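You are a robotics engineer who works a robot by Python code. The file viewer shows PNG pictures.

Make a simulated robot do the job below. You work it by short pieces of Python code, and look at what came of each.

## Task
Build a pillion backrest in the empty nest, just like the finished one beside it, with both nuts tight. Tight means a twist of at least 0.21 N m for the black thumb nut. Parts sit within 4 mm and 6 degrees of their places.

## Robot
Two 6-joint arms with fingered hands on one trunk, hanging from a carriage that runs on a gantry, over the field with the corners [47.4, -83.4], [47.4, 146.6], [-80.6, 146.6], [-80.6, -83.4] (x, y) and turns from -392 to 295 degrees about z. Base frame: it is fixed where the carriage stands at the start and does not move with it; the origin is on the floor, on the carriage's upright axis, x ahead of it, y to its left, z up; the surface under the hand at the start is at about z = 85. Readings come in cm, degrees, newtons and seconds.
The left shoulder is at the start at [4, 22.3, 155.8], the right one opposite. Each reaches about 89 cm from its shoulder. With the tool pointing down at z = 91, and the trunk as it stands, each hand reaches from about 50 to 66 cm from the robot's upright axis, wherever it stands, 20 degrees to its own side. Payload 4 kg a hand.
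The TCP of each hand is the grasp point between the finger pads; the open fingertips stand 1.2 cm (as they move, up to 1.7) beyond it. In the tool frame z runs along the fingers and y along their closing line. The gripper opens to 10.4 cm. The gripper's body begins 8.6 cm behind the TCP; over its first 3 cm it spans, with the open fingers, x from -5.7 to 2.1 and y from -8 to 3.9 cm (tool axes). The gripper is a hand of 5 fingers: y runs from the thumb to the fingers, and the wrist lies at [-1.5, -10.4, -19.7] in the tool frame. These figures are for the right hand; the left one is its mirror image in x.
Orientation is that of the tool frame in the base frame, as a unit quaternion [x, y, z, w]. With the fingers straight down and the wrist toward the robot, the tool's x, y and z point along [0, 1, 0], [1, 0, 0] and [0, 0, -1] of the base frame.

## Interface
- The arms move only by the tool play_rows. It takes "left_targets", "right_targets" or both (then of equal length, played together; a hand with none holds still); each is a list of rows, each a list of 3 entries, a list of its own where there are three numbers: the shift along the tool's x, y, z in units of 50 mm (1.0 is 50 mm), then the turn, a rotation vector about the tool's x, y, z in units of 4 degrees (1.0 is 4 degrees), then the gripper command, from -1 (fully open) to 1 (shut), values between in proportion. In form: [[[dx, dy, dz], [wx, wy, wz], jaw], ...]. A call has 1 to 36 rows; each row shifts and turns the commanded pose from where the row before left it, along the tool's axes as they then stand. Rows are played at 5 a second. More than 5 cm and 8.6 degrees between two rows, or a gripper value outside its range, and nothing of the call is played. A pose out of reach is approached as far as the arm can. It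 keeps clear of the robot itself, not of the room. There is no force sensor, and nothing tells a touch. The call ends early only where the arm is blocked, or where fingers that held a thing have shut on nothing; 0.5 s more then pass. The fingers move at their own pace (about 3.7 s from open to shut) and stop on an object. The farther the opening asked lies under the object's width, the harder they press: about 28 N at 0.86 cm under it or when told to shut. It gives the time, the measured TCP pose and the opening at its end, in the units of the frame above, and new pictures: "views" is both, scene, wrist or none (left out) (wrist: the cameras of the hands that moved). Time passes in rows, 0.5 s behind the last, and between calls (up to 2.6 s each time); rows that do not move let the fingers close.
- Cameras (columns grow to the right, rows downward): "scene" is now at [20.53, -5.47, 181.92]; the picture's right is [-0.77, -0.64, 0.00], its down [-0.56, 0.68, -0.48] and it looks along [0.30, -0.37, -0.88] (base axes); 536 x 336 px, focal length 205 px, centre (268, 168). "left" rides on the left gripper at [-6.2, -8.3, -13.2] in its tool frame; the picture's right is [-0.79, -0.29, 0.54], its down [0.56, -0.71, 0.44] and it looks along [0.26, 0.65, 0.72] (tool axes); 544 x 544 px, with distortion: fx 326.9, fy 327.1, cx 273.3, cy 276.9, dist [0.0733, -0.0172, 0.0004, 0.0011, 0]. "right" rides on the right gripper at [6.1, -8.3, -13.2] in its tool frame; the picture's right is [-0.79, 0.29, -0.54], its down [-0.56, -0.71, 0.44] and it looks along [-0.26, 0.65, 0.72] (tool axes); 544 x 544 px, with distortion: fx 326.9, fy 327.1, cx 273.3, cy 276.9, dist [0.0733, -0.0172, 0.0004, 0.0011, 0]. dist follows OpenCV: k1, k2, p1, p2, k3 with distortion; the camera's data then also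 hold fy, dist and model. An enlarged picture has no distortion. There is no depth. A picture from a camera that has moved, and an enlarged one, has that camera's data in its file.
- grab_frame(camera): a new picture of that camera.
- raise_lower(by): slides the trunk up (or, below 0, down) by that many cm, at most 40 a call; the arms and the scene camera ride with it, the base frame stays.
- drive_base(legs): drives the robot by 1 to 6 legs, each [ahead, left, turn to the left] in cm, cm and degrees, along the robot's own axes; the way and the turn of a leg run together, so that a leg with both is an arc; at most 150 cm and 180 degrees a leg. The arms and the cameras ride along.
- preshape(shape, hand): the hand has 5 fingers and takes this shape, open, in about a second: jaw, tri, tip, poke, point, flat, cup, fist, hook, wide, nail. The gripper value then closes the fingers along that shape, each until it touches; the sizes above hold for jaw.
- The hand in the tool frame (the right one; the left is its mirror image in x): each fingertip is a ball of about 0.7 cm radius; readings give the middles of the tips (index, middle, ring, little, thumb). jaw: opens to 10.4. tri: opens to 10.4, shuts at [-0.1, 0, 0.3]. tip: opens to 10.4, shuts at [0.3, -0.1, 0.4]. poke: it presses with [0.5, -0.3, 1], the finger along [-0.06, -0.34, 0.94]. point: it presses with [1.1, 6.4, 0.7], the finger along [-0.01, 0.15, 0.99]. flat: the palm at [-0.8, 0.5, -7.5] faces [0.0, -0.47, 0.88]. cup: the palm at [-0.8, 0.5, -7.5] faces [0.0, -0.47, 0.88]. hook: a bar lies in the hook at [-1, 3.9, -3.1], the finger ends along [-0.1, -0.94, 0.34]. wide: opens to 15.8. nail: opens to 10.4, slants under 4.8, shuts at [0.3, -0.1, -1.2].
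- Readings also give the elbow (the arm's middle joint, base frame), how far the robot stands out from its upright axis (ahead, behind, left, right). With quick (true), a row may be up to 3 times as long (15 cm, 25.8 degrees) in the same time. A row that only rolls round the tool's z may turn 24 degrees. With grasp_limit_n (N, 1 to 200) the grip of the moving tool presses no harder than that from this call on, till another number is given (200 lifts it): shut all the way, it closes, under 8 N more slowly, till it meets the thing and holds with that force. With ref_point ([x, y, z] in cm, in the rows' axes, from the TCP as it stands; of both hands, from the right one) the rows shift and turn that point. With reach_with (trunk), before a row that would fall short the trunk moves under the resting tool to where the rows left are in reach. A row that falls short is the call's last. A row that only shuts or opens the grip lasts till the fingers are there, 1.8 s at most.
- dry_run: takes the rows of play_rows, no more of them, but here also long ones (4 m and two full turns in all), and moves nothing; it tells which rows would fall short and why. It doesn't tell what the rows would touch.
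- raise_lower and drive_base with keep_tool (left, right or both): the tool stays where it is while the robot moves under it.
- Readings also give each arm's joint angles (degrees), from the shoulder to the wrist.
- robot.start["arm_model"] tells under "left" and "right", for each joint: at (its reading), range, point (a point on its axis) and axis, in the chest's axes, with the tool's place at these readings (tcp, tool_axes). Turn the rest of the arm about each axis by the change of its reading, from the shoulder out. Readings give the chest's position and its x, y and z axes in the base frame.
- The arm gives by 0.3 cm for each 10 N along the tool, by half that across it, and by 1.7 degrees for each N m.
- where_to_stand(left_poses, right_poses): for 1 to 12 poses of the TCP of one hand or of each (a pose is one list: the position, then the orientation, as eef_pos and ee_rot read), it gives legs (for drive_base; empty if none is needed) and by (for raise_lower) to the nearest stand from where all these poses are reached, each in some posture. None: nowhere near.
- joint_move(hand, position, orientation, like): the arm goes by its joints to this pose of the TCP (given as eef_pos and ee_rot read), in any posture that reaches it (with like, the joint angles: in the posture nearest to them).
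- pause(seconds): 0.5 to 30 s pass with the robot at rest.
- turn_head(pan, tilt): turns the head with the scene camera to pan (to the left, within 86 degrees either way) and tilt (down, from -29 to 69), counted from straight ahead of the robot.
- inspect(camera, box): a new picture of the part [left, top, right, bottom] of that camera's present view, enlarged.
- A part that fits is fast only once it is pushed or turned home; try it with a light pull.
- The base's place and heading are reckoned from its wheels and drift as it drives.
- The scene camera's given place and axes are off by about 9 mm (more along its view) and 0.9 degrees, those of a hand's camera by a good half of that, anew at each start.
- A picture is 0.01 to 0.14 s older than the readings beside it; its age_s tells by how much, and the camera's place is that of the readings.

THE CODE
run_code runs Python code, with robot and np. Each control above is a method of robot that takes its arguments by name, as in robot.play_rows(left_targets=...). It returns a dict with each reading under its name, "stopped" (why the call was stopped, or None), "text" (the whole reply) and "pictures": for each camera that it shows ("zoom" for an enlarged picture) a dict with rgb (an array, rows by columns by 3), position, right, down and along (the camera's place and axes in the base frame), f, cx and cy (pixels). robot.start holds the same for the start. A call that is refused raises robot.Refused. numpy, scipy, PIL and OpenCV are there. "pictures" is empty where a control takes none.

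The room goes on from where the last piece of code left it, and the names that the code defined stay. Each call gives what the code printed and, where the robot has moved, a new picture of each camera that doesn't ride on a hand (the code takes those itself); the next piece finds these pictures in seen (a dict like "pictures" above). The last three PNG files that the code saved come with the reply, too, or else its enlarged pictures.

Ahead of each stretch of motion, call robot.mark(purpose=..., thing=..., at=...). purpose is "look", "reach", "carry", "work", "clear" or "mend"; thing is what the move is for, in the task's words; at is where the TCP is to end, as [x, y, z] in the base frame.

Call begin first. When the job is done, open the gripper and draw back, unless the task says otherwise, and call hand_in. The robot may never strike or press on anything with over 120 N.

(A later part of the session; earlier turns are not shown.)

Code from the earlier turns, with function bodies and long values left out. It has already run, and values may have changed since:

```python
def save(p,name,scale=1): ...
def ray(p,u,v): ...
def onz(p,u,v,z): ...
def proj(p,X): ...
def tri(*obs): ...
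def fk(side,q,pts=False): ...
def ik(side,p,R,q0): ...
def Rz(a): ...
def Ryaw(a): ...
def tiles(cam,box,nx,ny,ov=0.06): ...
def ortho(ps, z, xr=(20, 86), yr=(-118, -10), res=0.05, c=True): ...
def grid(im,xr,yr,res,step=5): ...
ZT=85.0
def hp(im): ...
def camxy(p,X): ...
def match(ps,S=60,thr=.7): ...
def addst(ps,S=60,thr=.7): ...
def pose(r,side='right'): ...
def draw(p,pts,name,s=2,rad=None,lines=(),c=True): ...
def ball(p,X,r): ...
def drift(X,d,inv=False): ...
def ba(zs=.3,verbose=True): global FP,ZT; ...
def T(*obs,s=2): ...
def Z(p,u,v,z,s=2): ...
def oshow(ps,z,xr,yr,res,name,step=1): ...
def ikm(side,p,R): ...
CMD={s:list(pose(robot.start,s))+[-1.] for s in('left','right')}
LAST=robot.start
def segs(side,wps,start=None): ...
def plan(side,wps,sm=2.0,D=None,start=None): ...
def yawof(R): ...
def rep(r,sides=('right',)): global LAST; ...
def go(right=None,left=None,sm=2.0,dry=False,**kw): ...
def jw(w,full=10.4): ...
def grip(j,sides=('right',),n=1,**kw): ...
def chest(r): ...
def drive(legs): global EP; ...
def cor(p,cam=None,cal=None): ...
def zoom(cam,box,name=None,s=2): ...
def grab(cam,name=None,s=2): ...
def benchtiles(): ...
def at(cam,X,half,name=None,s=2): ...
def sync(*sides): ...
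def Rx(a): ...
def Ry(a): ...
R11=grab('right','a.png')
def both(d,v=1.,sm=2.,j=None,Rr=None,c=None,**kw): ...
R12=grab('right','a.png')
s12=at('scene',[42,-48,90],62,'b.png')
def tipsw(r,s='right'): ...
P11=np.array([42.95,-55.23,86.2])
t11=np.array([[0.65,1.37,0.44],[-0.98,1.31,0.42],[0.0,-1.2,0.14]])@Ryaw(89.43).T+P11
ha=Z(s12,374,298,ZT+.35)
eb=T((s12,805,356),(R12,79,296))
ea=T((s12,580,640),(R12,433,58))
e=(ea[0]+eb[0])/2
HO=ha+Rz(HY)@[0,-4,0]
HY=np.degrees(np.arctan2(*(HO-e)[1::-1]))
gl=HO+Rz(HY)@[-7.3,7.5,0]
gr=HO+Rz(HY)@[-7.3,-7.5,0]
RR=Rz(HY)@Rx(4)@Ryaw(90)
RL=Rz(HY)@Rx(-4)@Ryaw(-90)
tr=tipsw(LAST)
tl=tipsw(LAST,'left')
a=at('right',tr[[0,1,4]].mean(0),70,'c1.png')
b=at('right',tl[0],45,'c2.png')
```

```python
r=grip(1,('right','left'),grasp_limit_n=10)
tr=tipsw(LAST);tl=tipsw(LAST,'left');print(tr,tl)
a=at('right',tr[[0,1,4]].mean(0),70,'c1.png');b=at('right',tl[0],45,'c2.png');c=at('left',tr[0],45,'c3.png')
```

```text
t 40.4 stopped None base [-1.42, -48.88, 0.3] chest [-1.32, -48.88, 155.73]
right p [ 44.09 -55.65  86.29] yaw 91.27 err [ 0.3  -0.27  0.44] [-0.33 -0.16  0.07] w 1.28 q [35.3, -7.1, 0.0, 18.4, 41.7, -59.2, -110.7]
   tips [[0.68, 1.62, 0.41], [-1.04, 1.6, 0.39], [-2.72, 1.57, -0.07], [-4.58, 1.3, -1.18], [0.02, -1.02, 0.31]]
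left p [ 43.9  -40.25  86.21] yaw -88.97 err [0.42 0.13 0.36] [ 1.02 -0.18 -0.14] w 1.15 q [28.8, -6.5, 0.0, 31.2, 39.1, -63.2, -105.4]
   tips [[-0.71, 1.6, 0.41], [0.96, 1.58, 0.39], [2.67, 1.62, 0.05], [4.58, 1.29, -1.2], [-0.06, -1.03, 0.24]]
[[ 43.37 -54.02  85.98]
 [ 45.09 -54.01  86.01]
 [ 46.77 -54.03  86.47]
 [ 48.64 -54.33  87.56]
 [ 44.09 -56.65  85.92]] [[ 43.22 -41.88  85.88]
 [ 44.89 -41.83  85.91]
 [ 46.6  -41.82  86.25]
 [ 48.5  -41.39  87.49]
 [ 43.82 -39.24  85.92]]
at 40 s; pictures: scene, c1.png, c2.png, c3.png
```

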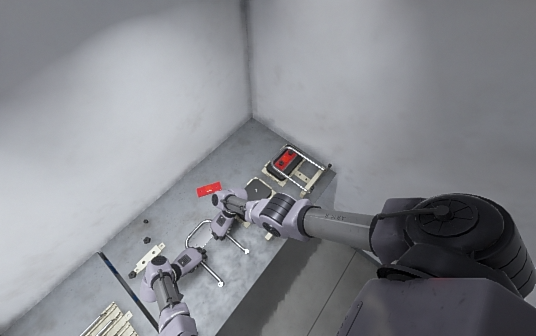

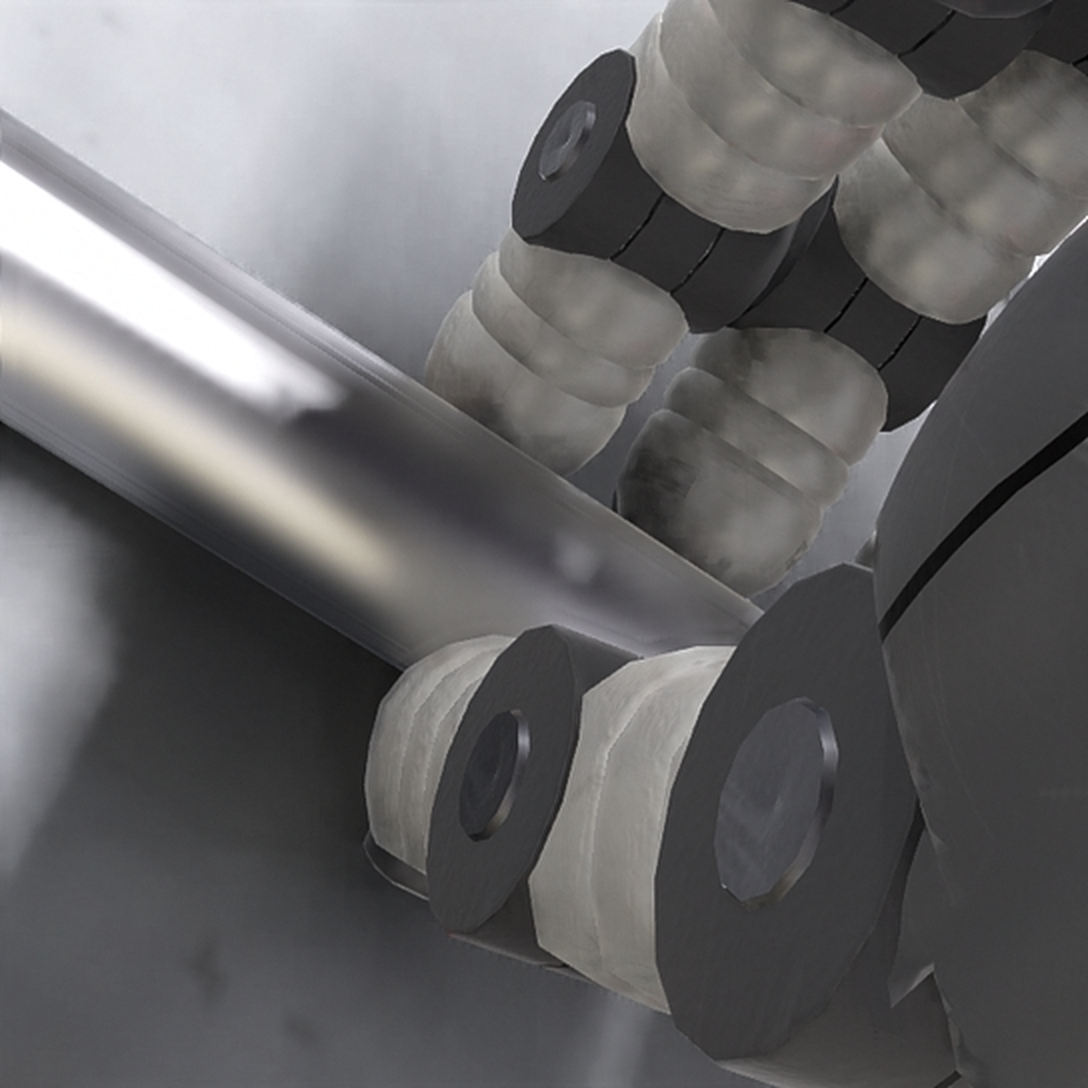

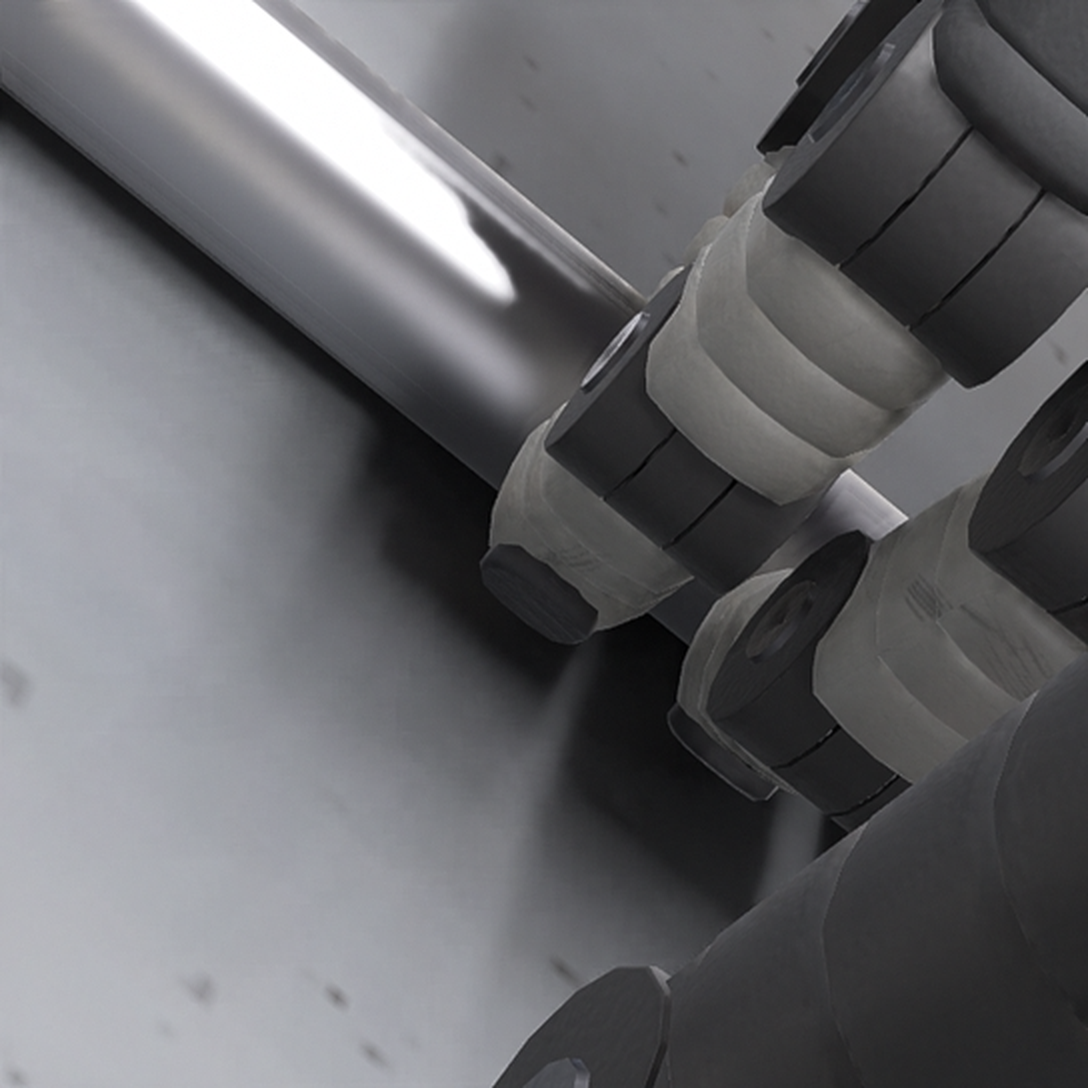

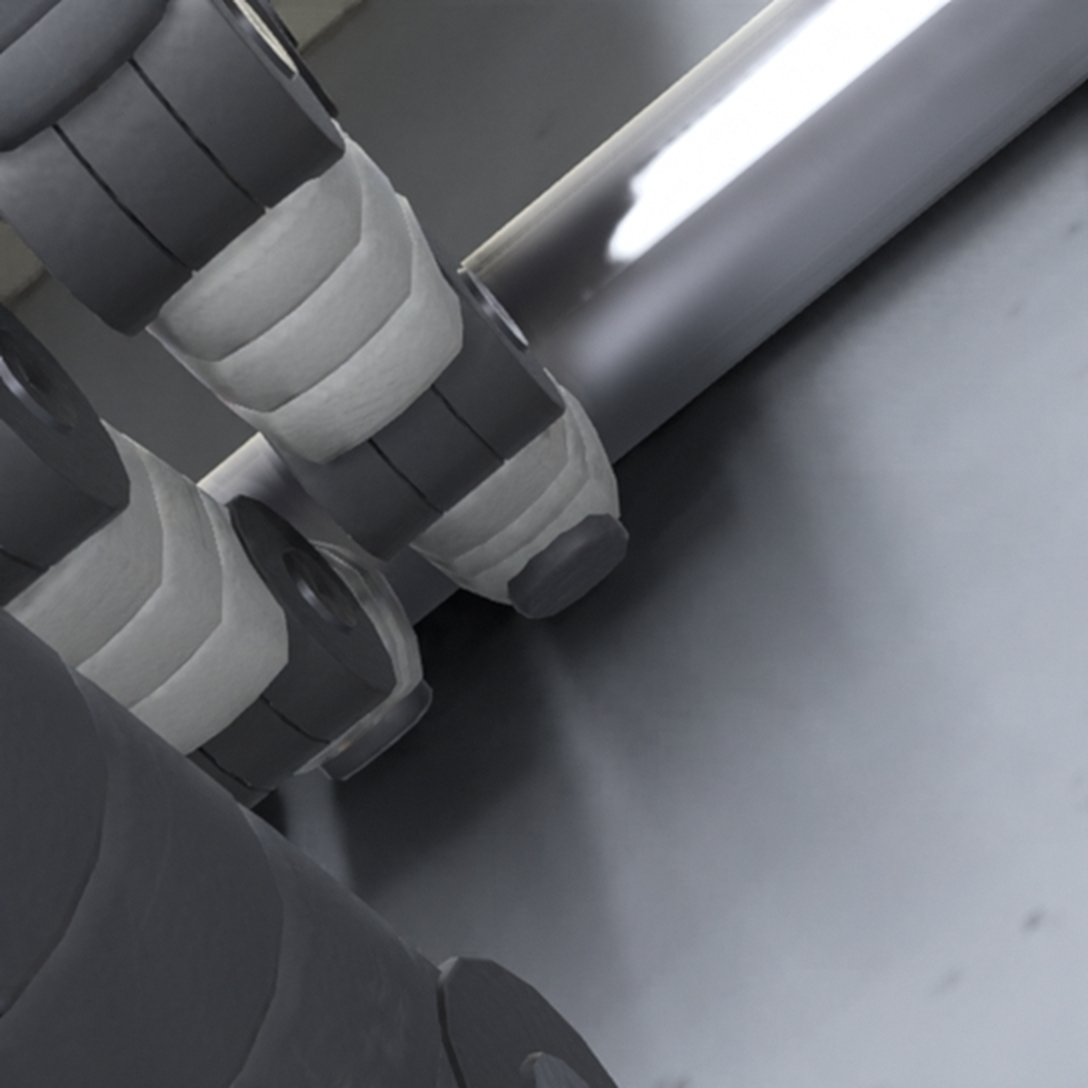

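```python
robot.mark(purpose='carry',thing='backrest hoop',at=[38.5,-81.9,90.8])
r=both(np.array([0,0,1.7]),v=.5,j=1)
tr=tipsw(LAST);tl=tipsw(LAST,'left')
R13=grab('right','a.png');s13=at('scene',[42,-48,88],62,'b.png');b=at('right',tl[0],45,'c2.png')
```

```text
6 rows
t 42.9 stopped stopped in row 6 (left hand): the held thing left the tool; the commanded pose is now the measured one base [-1.42, -48.88, 0.3] chest [-1.47, -48.73, 155.83]
right p [ 43.68 -55.43  87.86] yaw 91.26 err [-0.11 -0.05  0.31] [ 0.01 -0.04  0.08] w 0.0 q [25.1, -8.0, 0.0, 40.4, 36.7, -68.4, -102.4]
   tips [[0.6, 0.63, 0.46], [-0.92, 0.52, 0.4], [-2.61, 0.27, 0.01], [-4.45, 0.38, -1.22], [0.03, -0.26, 0.24]]
left p [ 43.47 -40.37  87.53] yaw -88.86 err [-0.01  0.01 -0.02] [ 0.33 -0.07 -0.03] w 0.01 q [23.8, -6.8, 0.0, 42.3, 37.5, -68.2, -101.6]
   tips [[-0.59, 0.66, 0.34], [1.05, 0.84, 0.44], [2.64, 0.38, 0.04], [4.42, 0.39, -1.22], [-0.07, -0.27, 0.21]]
at 43 s; pictures: scene, a.png, b.png, c2.png
```

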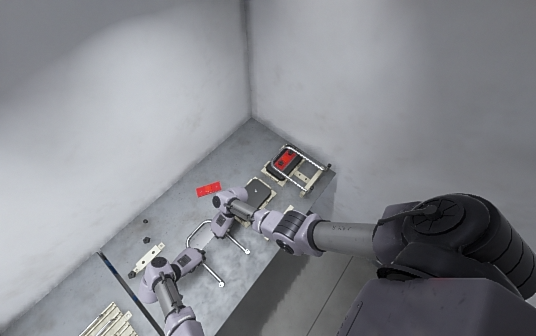

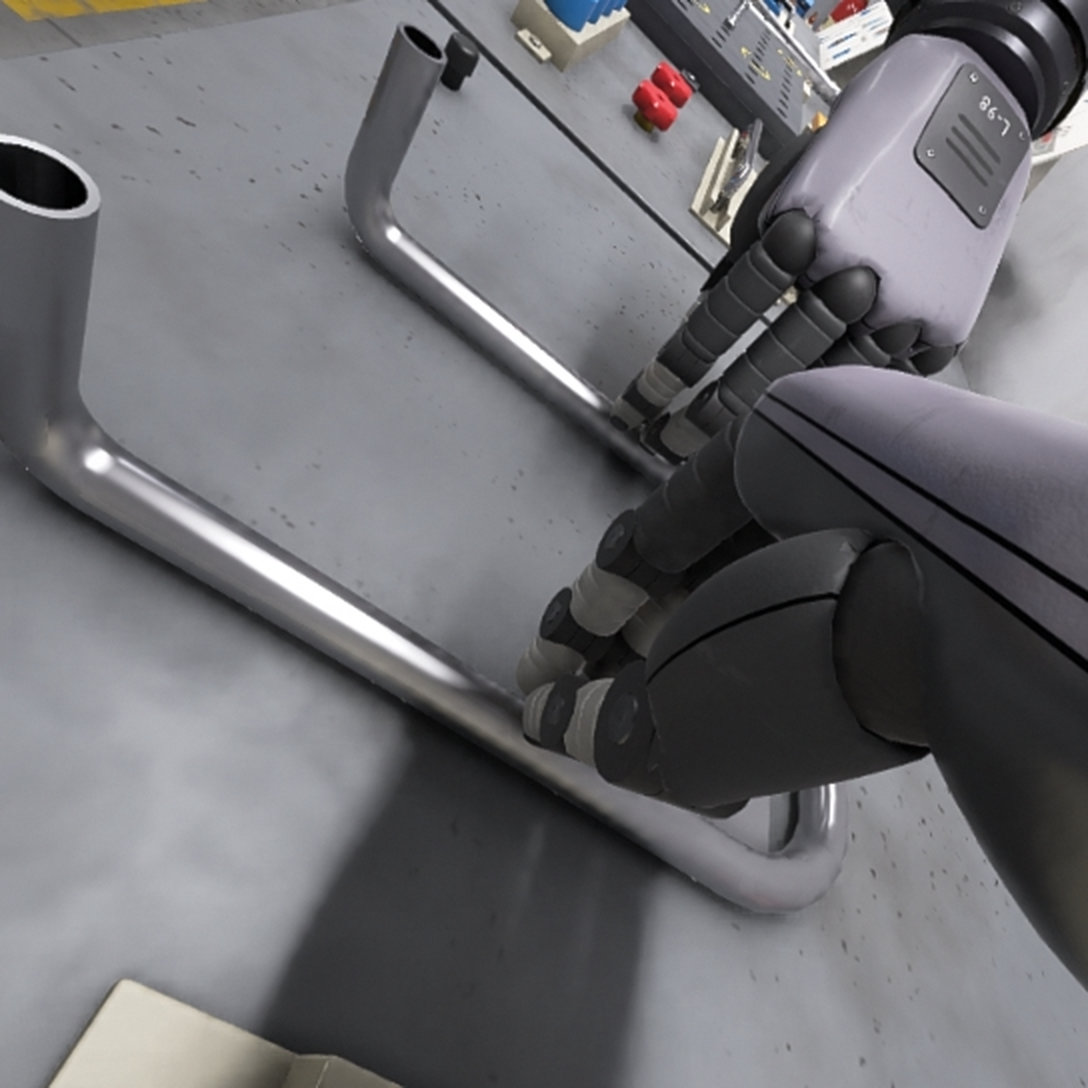

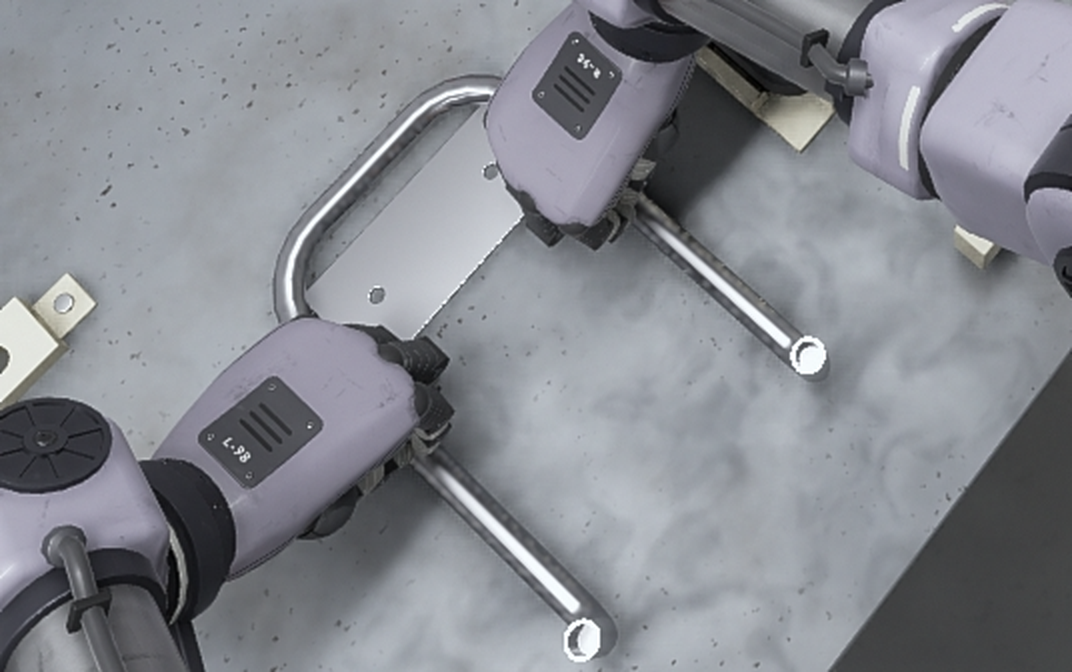

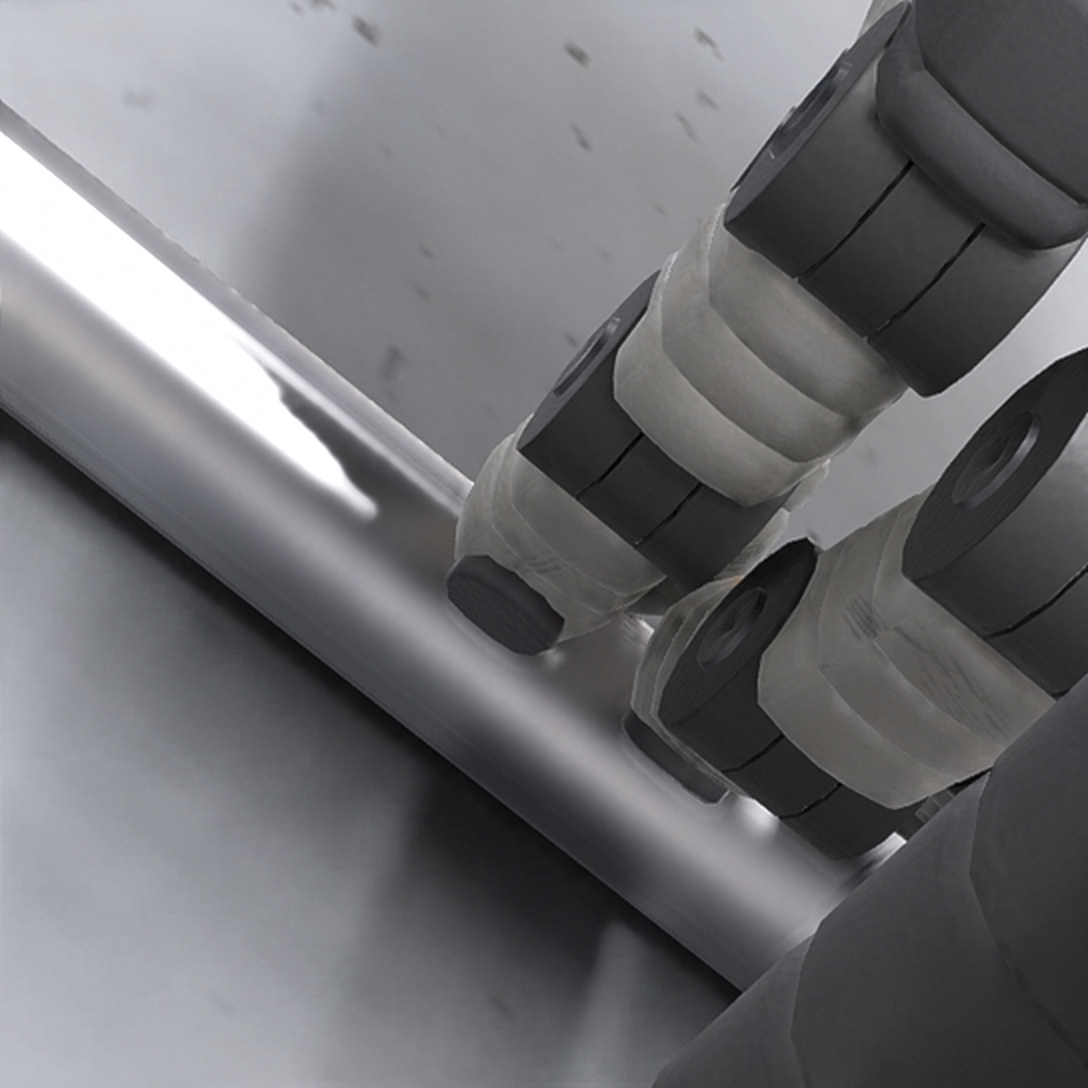

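```python
robot.mark(purpose='mend',thing='backrest hoop',at=[45.7,-55.5,85.2])
sync('right','left')
r=both(np.array([1.5,0,1.5]),v=1.5,j=jw(2))
def trunk(by,**kw):
    r=robot.raise_lower(by=by,**kw);rep(r,('right','left'));sync('right','left');return r
r=trunk(-6,keep_tool='both')
def shape(sh,s):
    r=robot.preshape(shape=sh,hand=s);CMD[s][2]=-1;rep(r,(s,));return r
shape('nail','right');shape('nail','left')
r=grip(jw(3.0),('right','left'),n=2)
tr=tipsw(LAST);tl=tipsw(LAST,'left')
R14=grab('right','a.png');s14=at('scene',[42,-48,88],66,'b.png');b=at('right',tl[0],45,'c2.png')
```

```text
4 rows
t 44.2 stopped None base [-1.42, -48.88, 0.3] chest [-1.48, -48.72, 155.83]
right p [ 45.2  -55.49  89.46] yaw 91.26 err [ 0.02 -0.06  0.1 ] [-0.  0. -0.] w 2.02 q [26.8, -8.0, 0.0, 40.8, 36.3, -70.0, -100.9]
   tips [[0.72, 1.7, 0.41], [-1.02, 1.73, 0.36], [-2.77, 1.74, -0.05], [-4.68, 1.87, -1.2], [-0.06, -1.78, 0.25]]
left p [ 44.95 -40.4   89.11] yaw -88.86 err [-0.02 -0.03  0.08] [-0. -0.  0.] w 1.99 q [24.8, -7.0, 0.0, 44.0, 36.8, -70.3, -99.7]
   tips [[-0.69, 1.71, 0.41], [1.0, 1.78, 0.38], [2.66, 1.79, 0.0], [4.73, 1.77, -1.27], [0.1, -1.87, 0.28]]
t 45.6 stopped None base [-1.42, -48.88, 0.3] chest [-1.43, -48.86, 149.71]
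right p [ 45.15 -55.52  89.5 ] yaw 91.26 err [-0.03 -0.09  0.14] [-0.  0. -0.] w 2.02 q [19.1, -9.6, 0.0, 64.6, 32.1, -83.5, -91.5]
   tips [[0.72, 1.7, 0.41], [-1.02, 1.73, 0.36], [-2.77, 1.74, -0.05], [-4.68, 1.87, -1.2], [-0.06, -1.78, 0.25]]
left p [ 44.95 -40.43  89.08] yaw -88.86 err [-0.02 -0.06  0.05] [ 0.12 -0.11  0.  ] w 1.99 q [17.9, -8.4, 0.0, 66.3, 33.0, -82.9, -90.6]
   tips [[-0.69, 1.71, 0.41], [1.0, 1.78, 0.38], [2.66, 1.79, 0.0], [4.73, 1.77, -1.27], [0.1, -1.87, 0.28]]
t 46.5 stopped None base [-1.42, -48.88, 0.3] chest [-1.42, -48.86, 149.74]
right p [ 45.17 -55.51  89.51] yaw 91.26 err [0.02 0.01 0.01] [0. 0. 0.] w 9.53 q [19.2, -9.6, 0.0, 64.5, 32.2, -83.4, -91.5]
   tips [[1.18, 5.82, 0.3], [-1.01, -0.29, -4.5], [-2.56, -0.81, -5.19], [-4.16, -0.99, -5.73], [0.01, -5.91, 0.19]]
t 47.7 stopped None base [-1.42, -48.88, 0.3] chest [-1.42, -48.86, 149.74]
left p [ 44.98 -40.43  89.06] yaw -88.86 err [ 0.03  0.   -0.02] [-0.12  0.11 -0.  ] w 9.71 q [18.0, -8.3, 0.0, 66.0, 33.1, -82.8, -90.6]
   tips [[-1.15, 5.62, 0.38], [0.95, -0.55, -4.32], [2.67, -0.7, -5.05], [4.24, -1.08, -5.74], [0.02, -5.88, 0.28]]
t 50.5 stopped None base [-1.42, -48.88, 0.3] chest [-1.42, -48.86, 149.74]
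right p [ 45.16 -55.5   89.49] yaw 91.26 err [ 0.01  0.02 -0.01] [0. 0. 0.] w 2.96 q [19.2, -9.6, 0.0, 64.4, 32.2, -83.4, -91.6]
   tips [[0.76, 2.11, -1.23], [-1.0, -0.36, -4.65], [-2.54, -0.69, -5.48], [-4.18, -0.86, -6.19], [0.07, -2.4, -1.34]]
left p [ 45.01 -40.56  89.07] yaw -88.86 err [ 0.06 -0.13 -0.01] [-0.12  0.11 -0.  ] w 3.0 q [18.0, -8.3, 0.0, 66.0, 33.0, -82.7, -90.6]
   tips [[-0.82, 2.15, -1.18], [0.95, -0.48, -4.67], [2.64, -0.72, -5.61], [4.15, -0.98, -6.24], [-0.2, -2.25, -1.28]]
at 51 s; pictures: scene, a.png, b.png, c2.png
```

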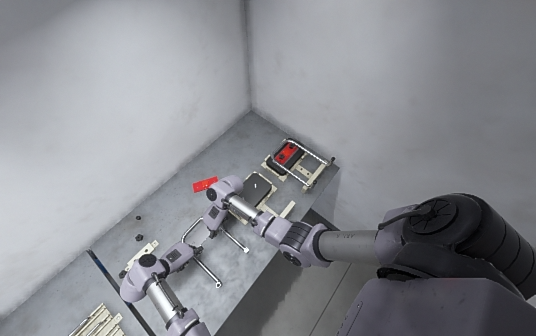

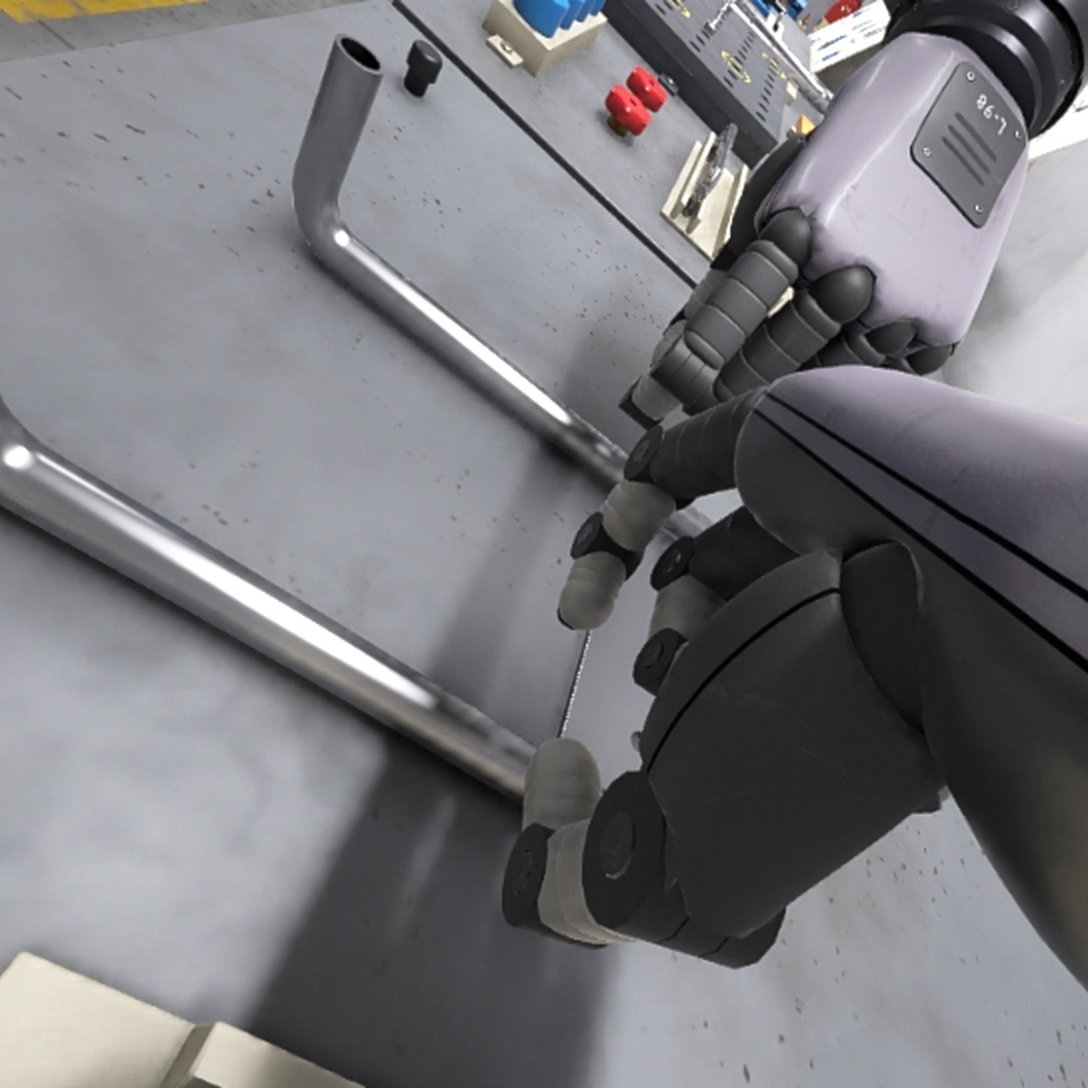

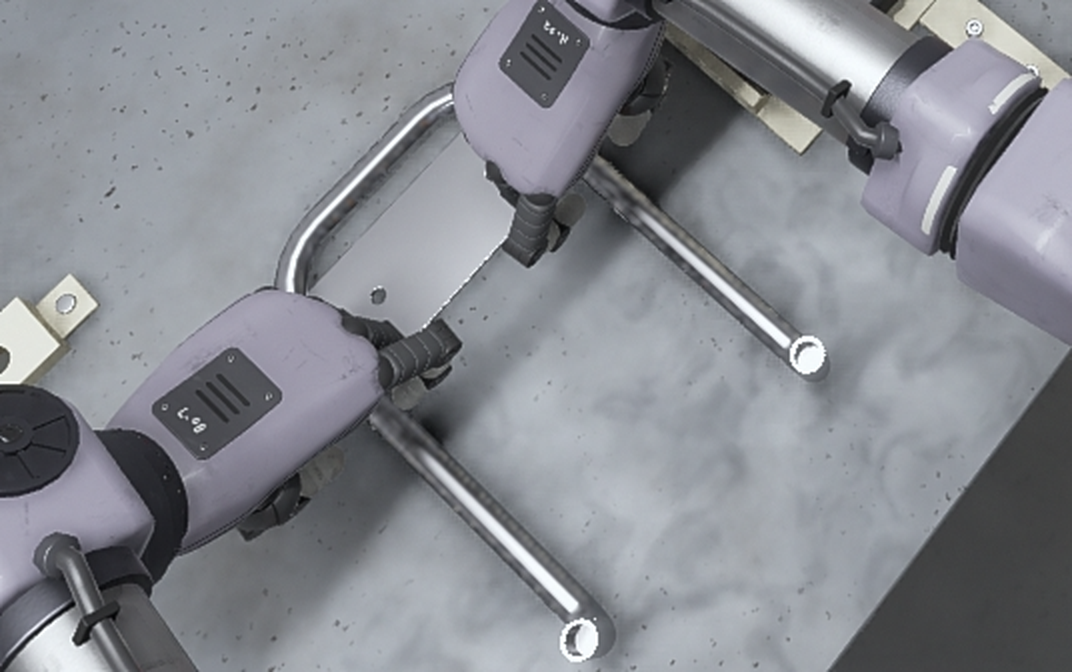

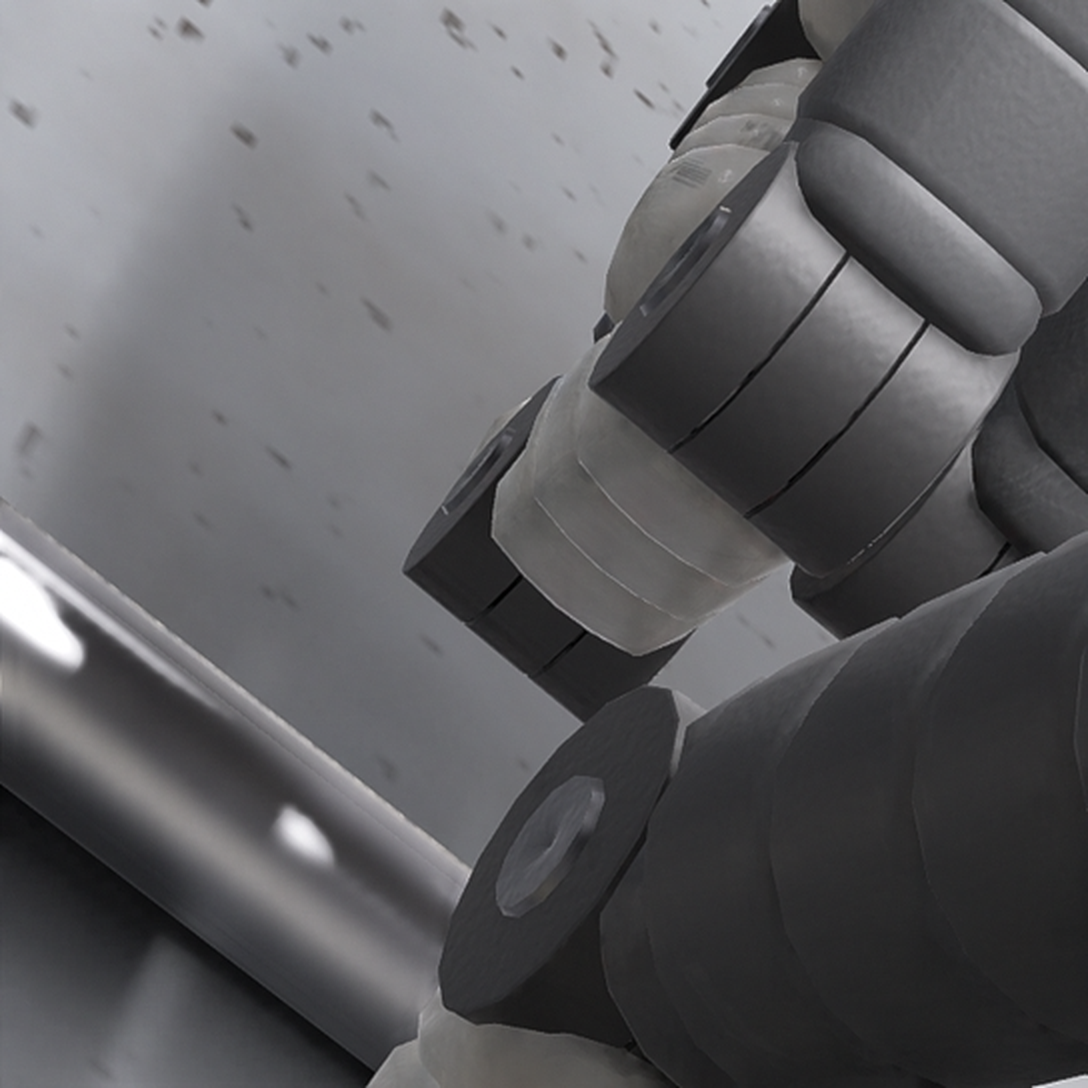

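```python
ha=Z(s13,377,294,ZT+.35);hb=Z(s13,490,171,ZT+.35);ea=T((s14,579,639),(R14,358,53));eb=Z(s14,807,355,ea[0][2]);print(ha,hb,Z(s14,378,295,ZT+.35),ea,eb)
e=(ea[0]+eb)/2;HO=(ha+hb)/2;HY=np.degrees(np.arctan2(*(HO-e)[1::-1]));HO[2]=0;print(HY,HO)
gl=HO+Rz(HY)@[-5.1,7.42,0];gr=HO+Rz(HY)@[-5.1,-7.36,0];print(gl,gr)
sync('right','left')
RR=Rz(HY)@Rx(1.5)@Ryaw(90);RL=Rz(HY)@Rx(-1.5)@Ryaw(-90)
r=go([dict(p=gr+[0,0,86.5],R=RR,v=1.5),dict(p=gr+[0,0,84.4],v=.7)],[dict(p=gl+[0,0,86.5],R=RL,v=1.5),dict(p=gl+[0,0,84.4],v=.7)])
r=grip(1,('right','left'),grasp_limit_n=18)
tr=tipsw(LAST);tl=tipsw(LAST,'left');print(tr[[0,4]],tl[[0,4]])
a=at('right',tr[[0,4]].mean(0),70,'c1.png');b=at('right',tl[0],45,'c2.png');c=at('left',tl[[0,4]].mean(0),70,'c3.png')
```

```text
[ 50.34 -44.05  85.57] [ 50.47 -51.96  85.57] [ 50.35 -44.04  85.57] (array([ 30.34, -40.89,  92.18]), [0.01, 0.01]) [ 30.56 -55.78  92.18]
0.9441227175176747 [ 50.41 -48.     0.  ]
[ 45.19 -40.67   0.  ] [ 45.43 -55.45   0.  ]
8 rows
t 52.4 stopped None base [-1.42, -48.88, 0.3] chest [-1.41, -48.86, 149.76]
right p [ 45.58 -55.49  84.59] yaw 91.03 err [ 0.15 -0.04  0.19] [0.22 0.22 0.09] w 2.95 q [24.8, -9.2, 0.0, 46.7, 31.9, -72.5, -97.0]
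   tips [[0.76, 2.11, -1.23], [-1.0, -0.36, -4.65], [-2.54, -0.69, -5.48], [-4.18, -0.86, -6.19], [0.15, -2.2, -1.37]]
left p [ 45.14 -40.51  84.48] yaw -89.08 err [-0.05  0.16  0.08] [-0.1   0.01 -0.03] w 3.02 q [23.1, -8.3, 0.0, 49.8, 32.4, -73.2, -95.9]
   tips [[-0.82, 2.15, -1.18], [0.95, -0.48, -4.67], [2.64, -0.72, -5.61], [4.15, -0.98, -6.24], [-0.2, -2.25, -1.28]]
t 54.5 stopped None base [-1.42, -48.88, 0.3] chest [-1.42, -48.88, 149.74]
right p [ 45.56 -55.47  84.42] yaw 90.80 err [ 0.13 -0.02  0.02] [ 0.1   0.1  -0.14] w 1.42 q [25.0, -9.2, 0.0, 46.2, 31.9, -72.1, -97.0]
   tips [[0.77, 1.22, -1.27], [-1.01, -0.45, -5.35], [-2.56, -0.73, -6.21], [-4.23, -0.93, -6.7], [0.13, -1.21, -1.49]]
left p [ 45.11 -40.52  84.38] yaw -88.97 err [-0.08  0.15 -0.02] [-0.1   0.01  0.09] w 1.36 q [23.0, -8.3, 0.0, 49.9, 32.4, -73.1, -95.8]
   tips [[-0.72, 1.34, -1.37], [0.97, -0.42, -5.33], [2.6, -0.68, -6.2], [4.23, -0.98, -6.67], [-0.15, -1.19, -1.39]]
[[ 44.78 -54.3   85.73]
 [ 45.45 -56.72  85.88]] [[ 44.41 -41.83  85.79]
 [ 44.94 -39.29  85.74]]
at 55 s; pictures: scene, c1.png, c2.png, c3.png
```

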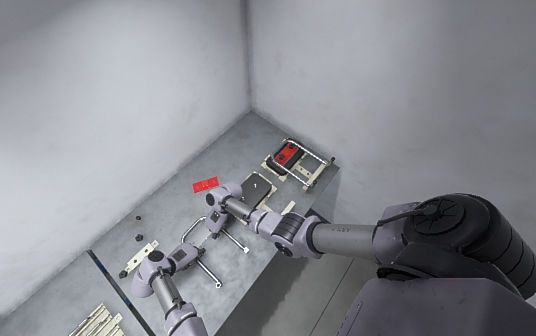

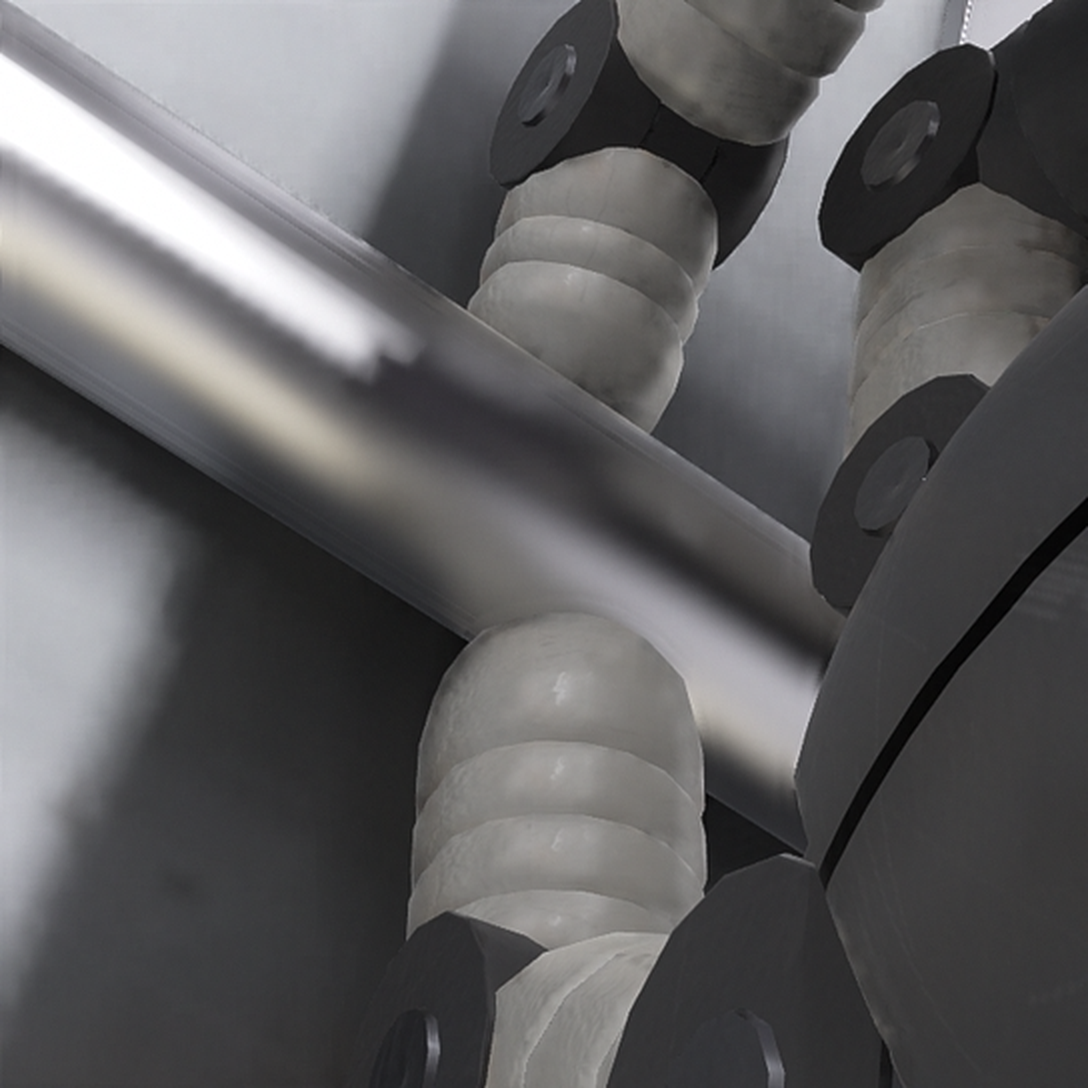

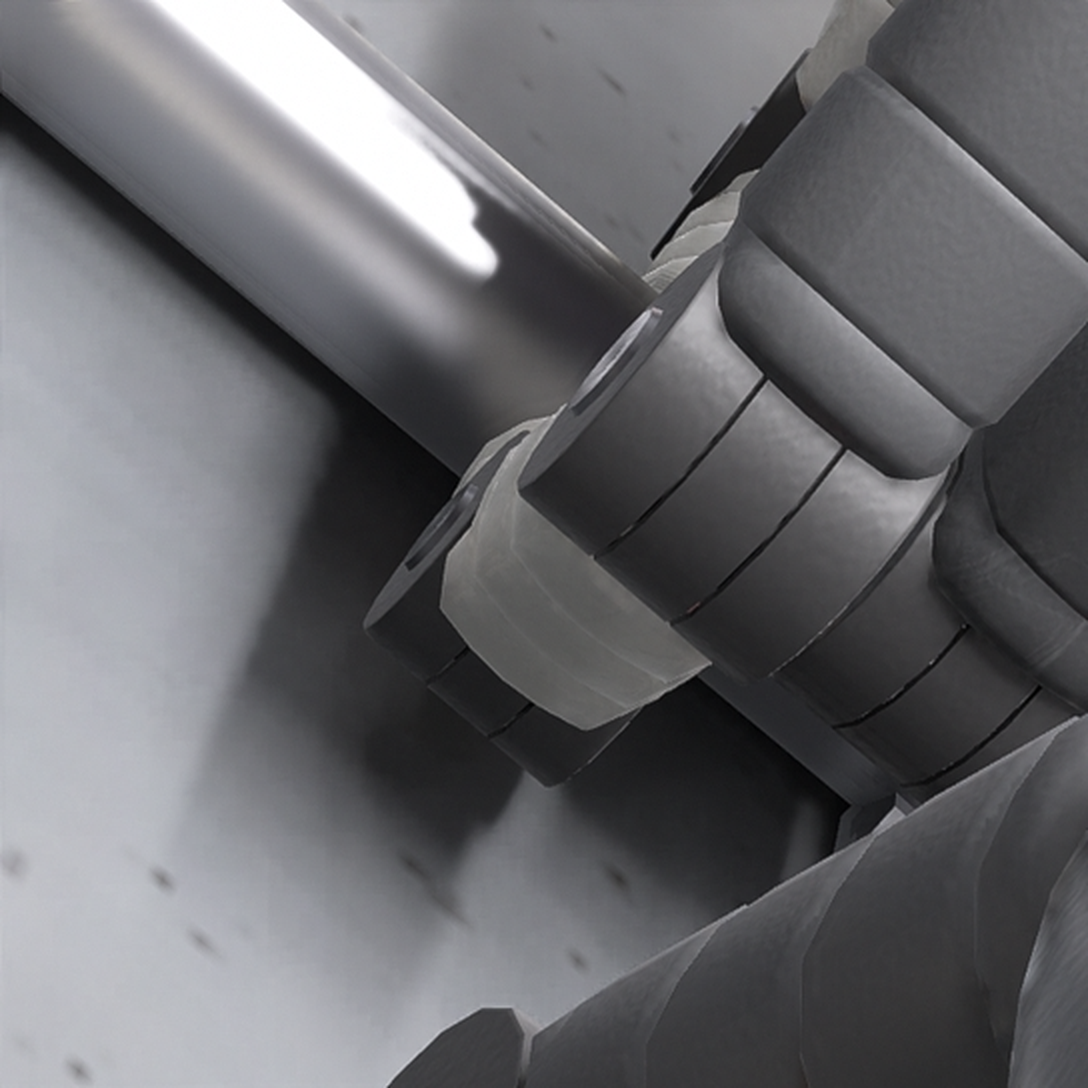

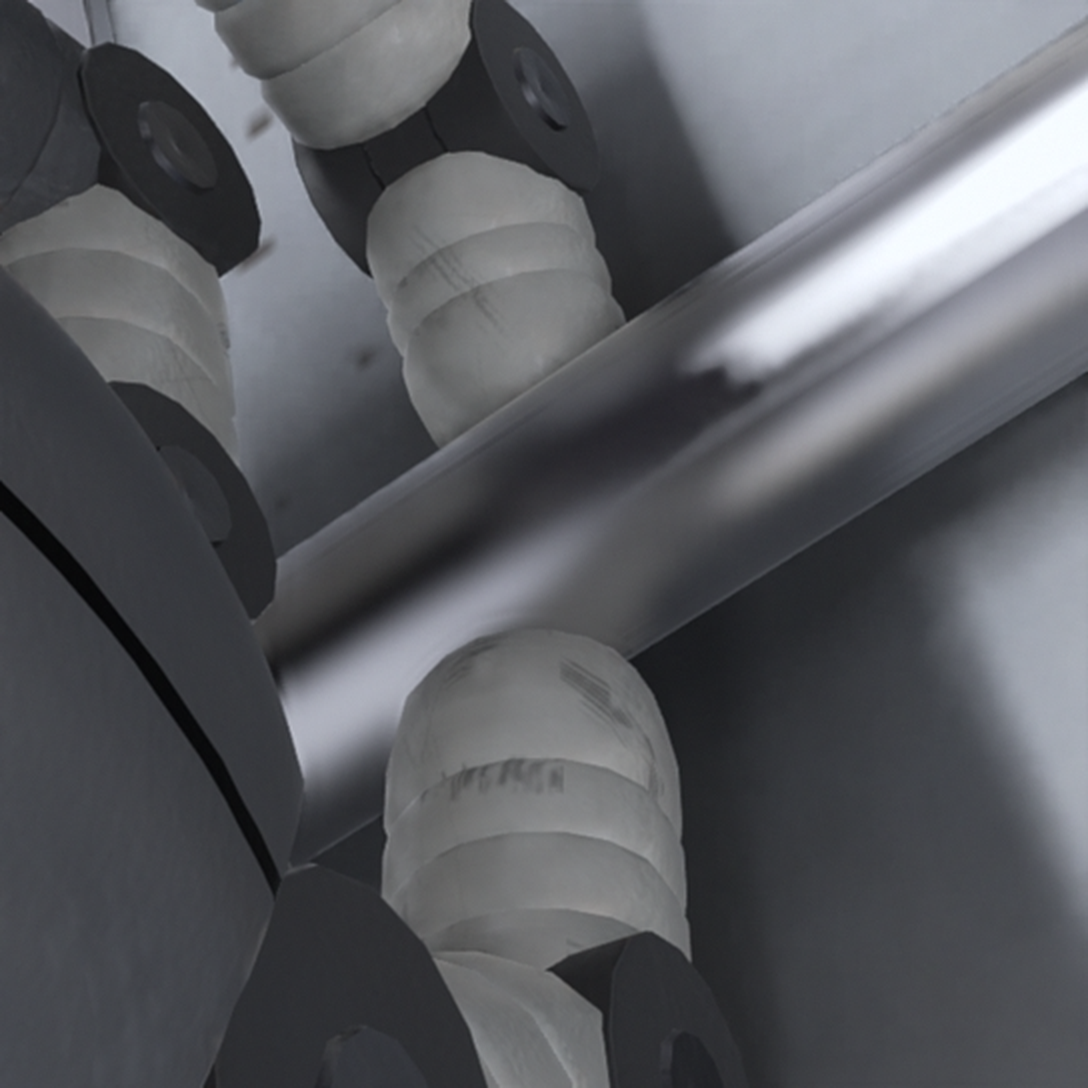

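```python
R15=grab('right');s15=at('scene',[42,-48,88],66)
robot.mark(purpose='carry',thing='backrest hoop',at=[40.8,-81.8,89.0])
r=both(np.array([0,0,1.8]),v=.6,j=1)
R16=grab('right','a.png');s16=at('scene',[42,-48,88],66,'b.png');save(R15,'c.png',2)
```

```text
5 rows
t 56.0 stopped None base [-1.42, -48.88, 0.3] chest [-1.45, -48.86, 149.74]
right p [ 45.45 -55.46  86.11] yaw 90.80 err [ 0.02 -0.01 -0.09] [ 0.22 -0.01 -0.14] w 1.3 q [22.3, -9.7, 0.0, 54.0, 30.5, -76.4, -94.3]
   tips [[0.67, 1.22, -1.17], [-0.98, -0.16, -5.92], [-2.73, -0.45, -6.55], [-4.26, -0.67, -7.06], [0.2, -1.35, -1.41]]
left p [ 45.08 -40.59  86.25] yaw -88.97 err [-0.11  0.08  0.05] [-0.1   0.01  0.09] w 1.3 q [20.7, -8.7, 0.0, 56.9, 31.3, -77.1, -93.3]
   tips [[-0.64, 1.34, -1.2], [1.03, -0.33, -5.83], [2.65, -0.49, -6.52], [4.33, -0.77, -6.99], [-0.03, -1.23, -1.4]]
at 56 s; pictures: scene, a.png, b.png, c.png
```

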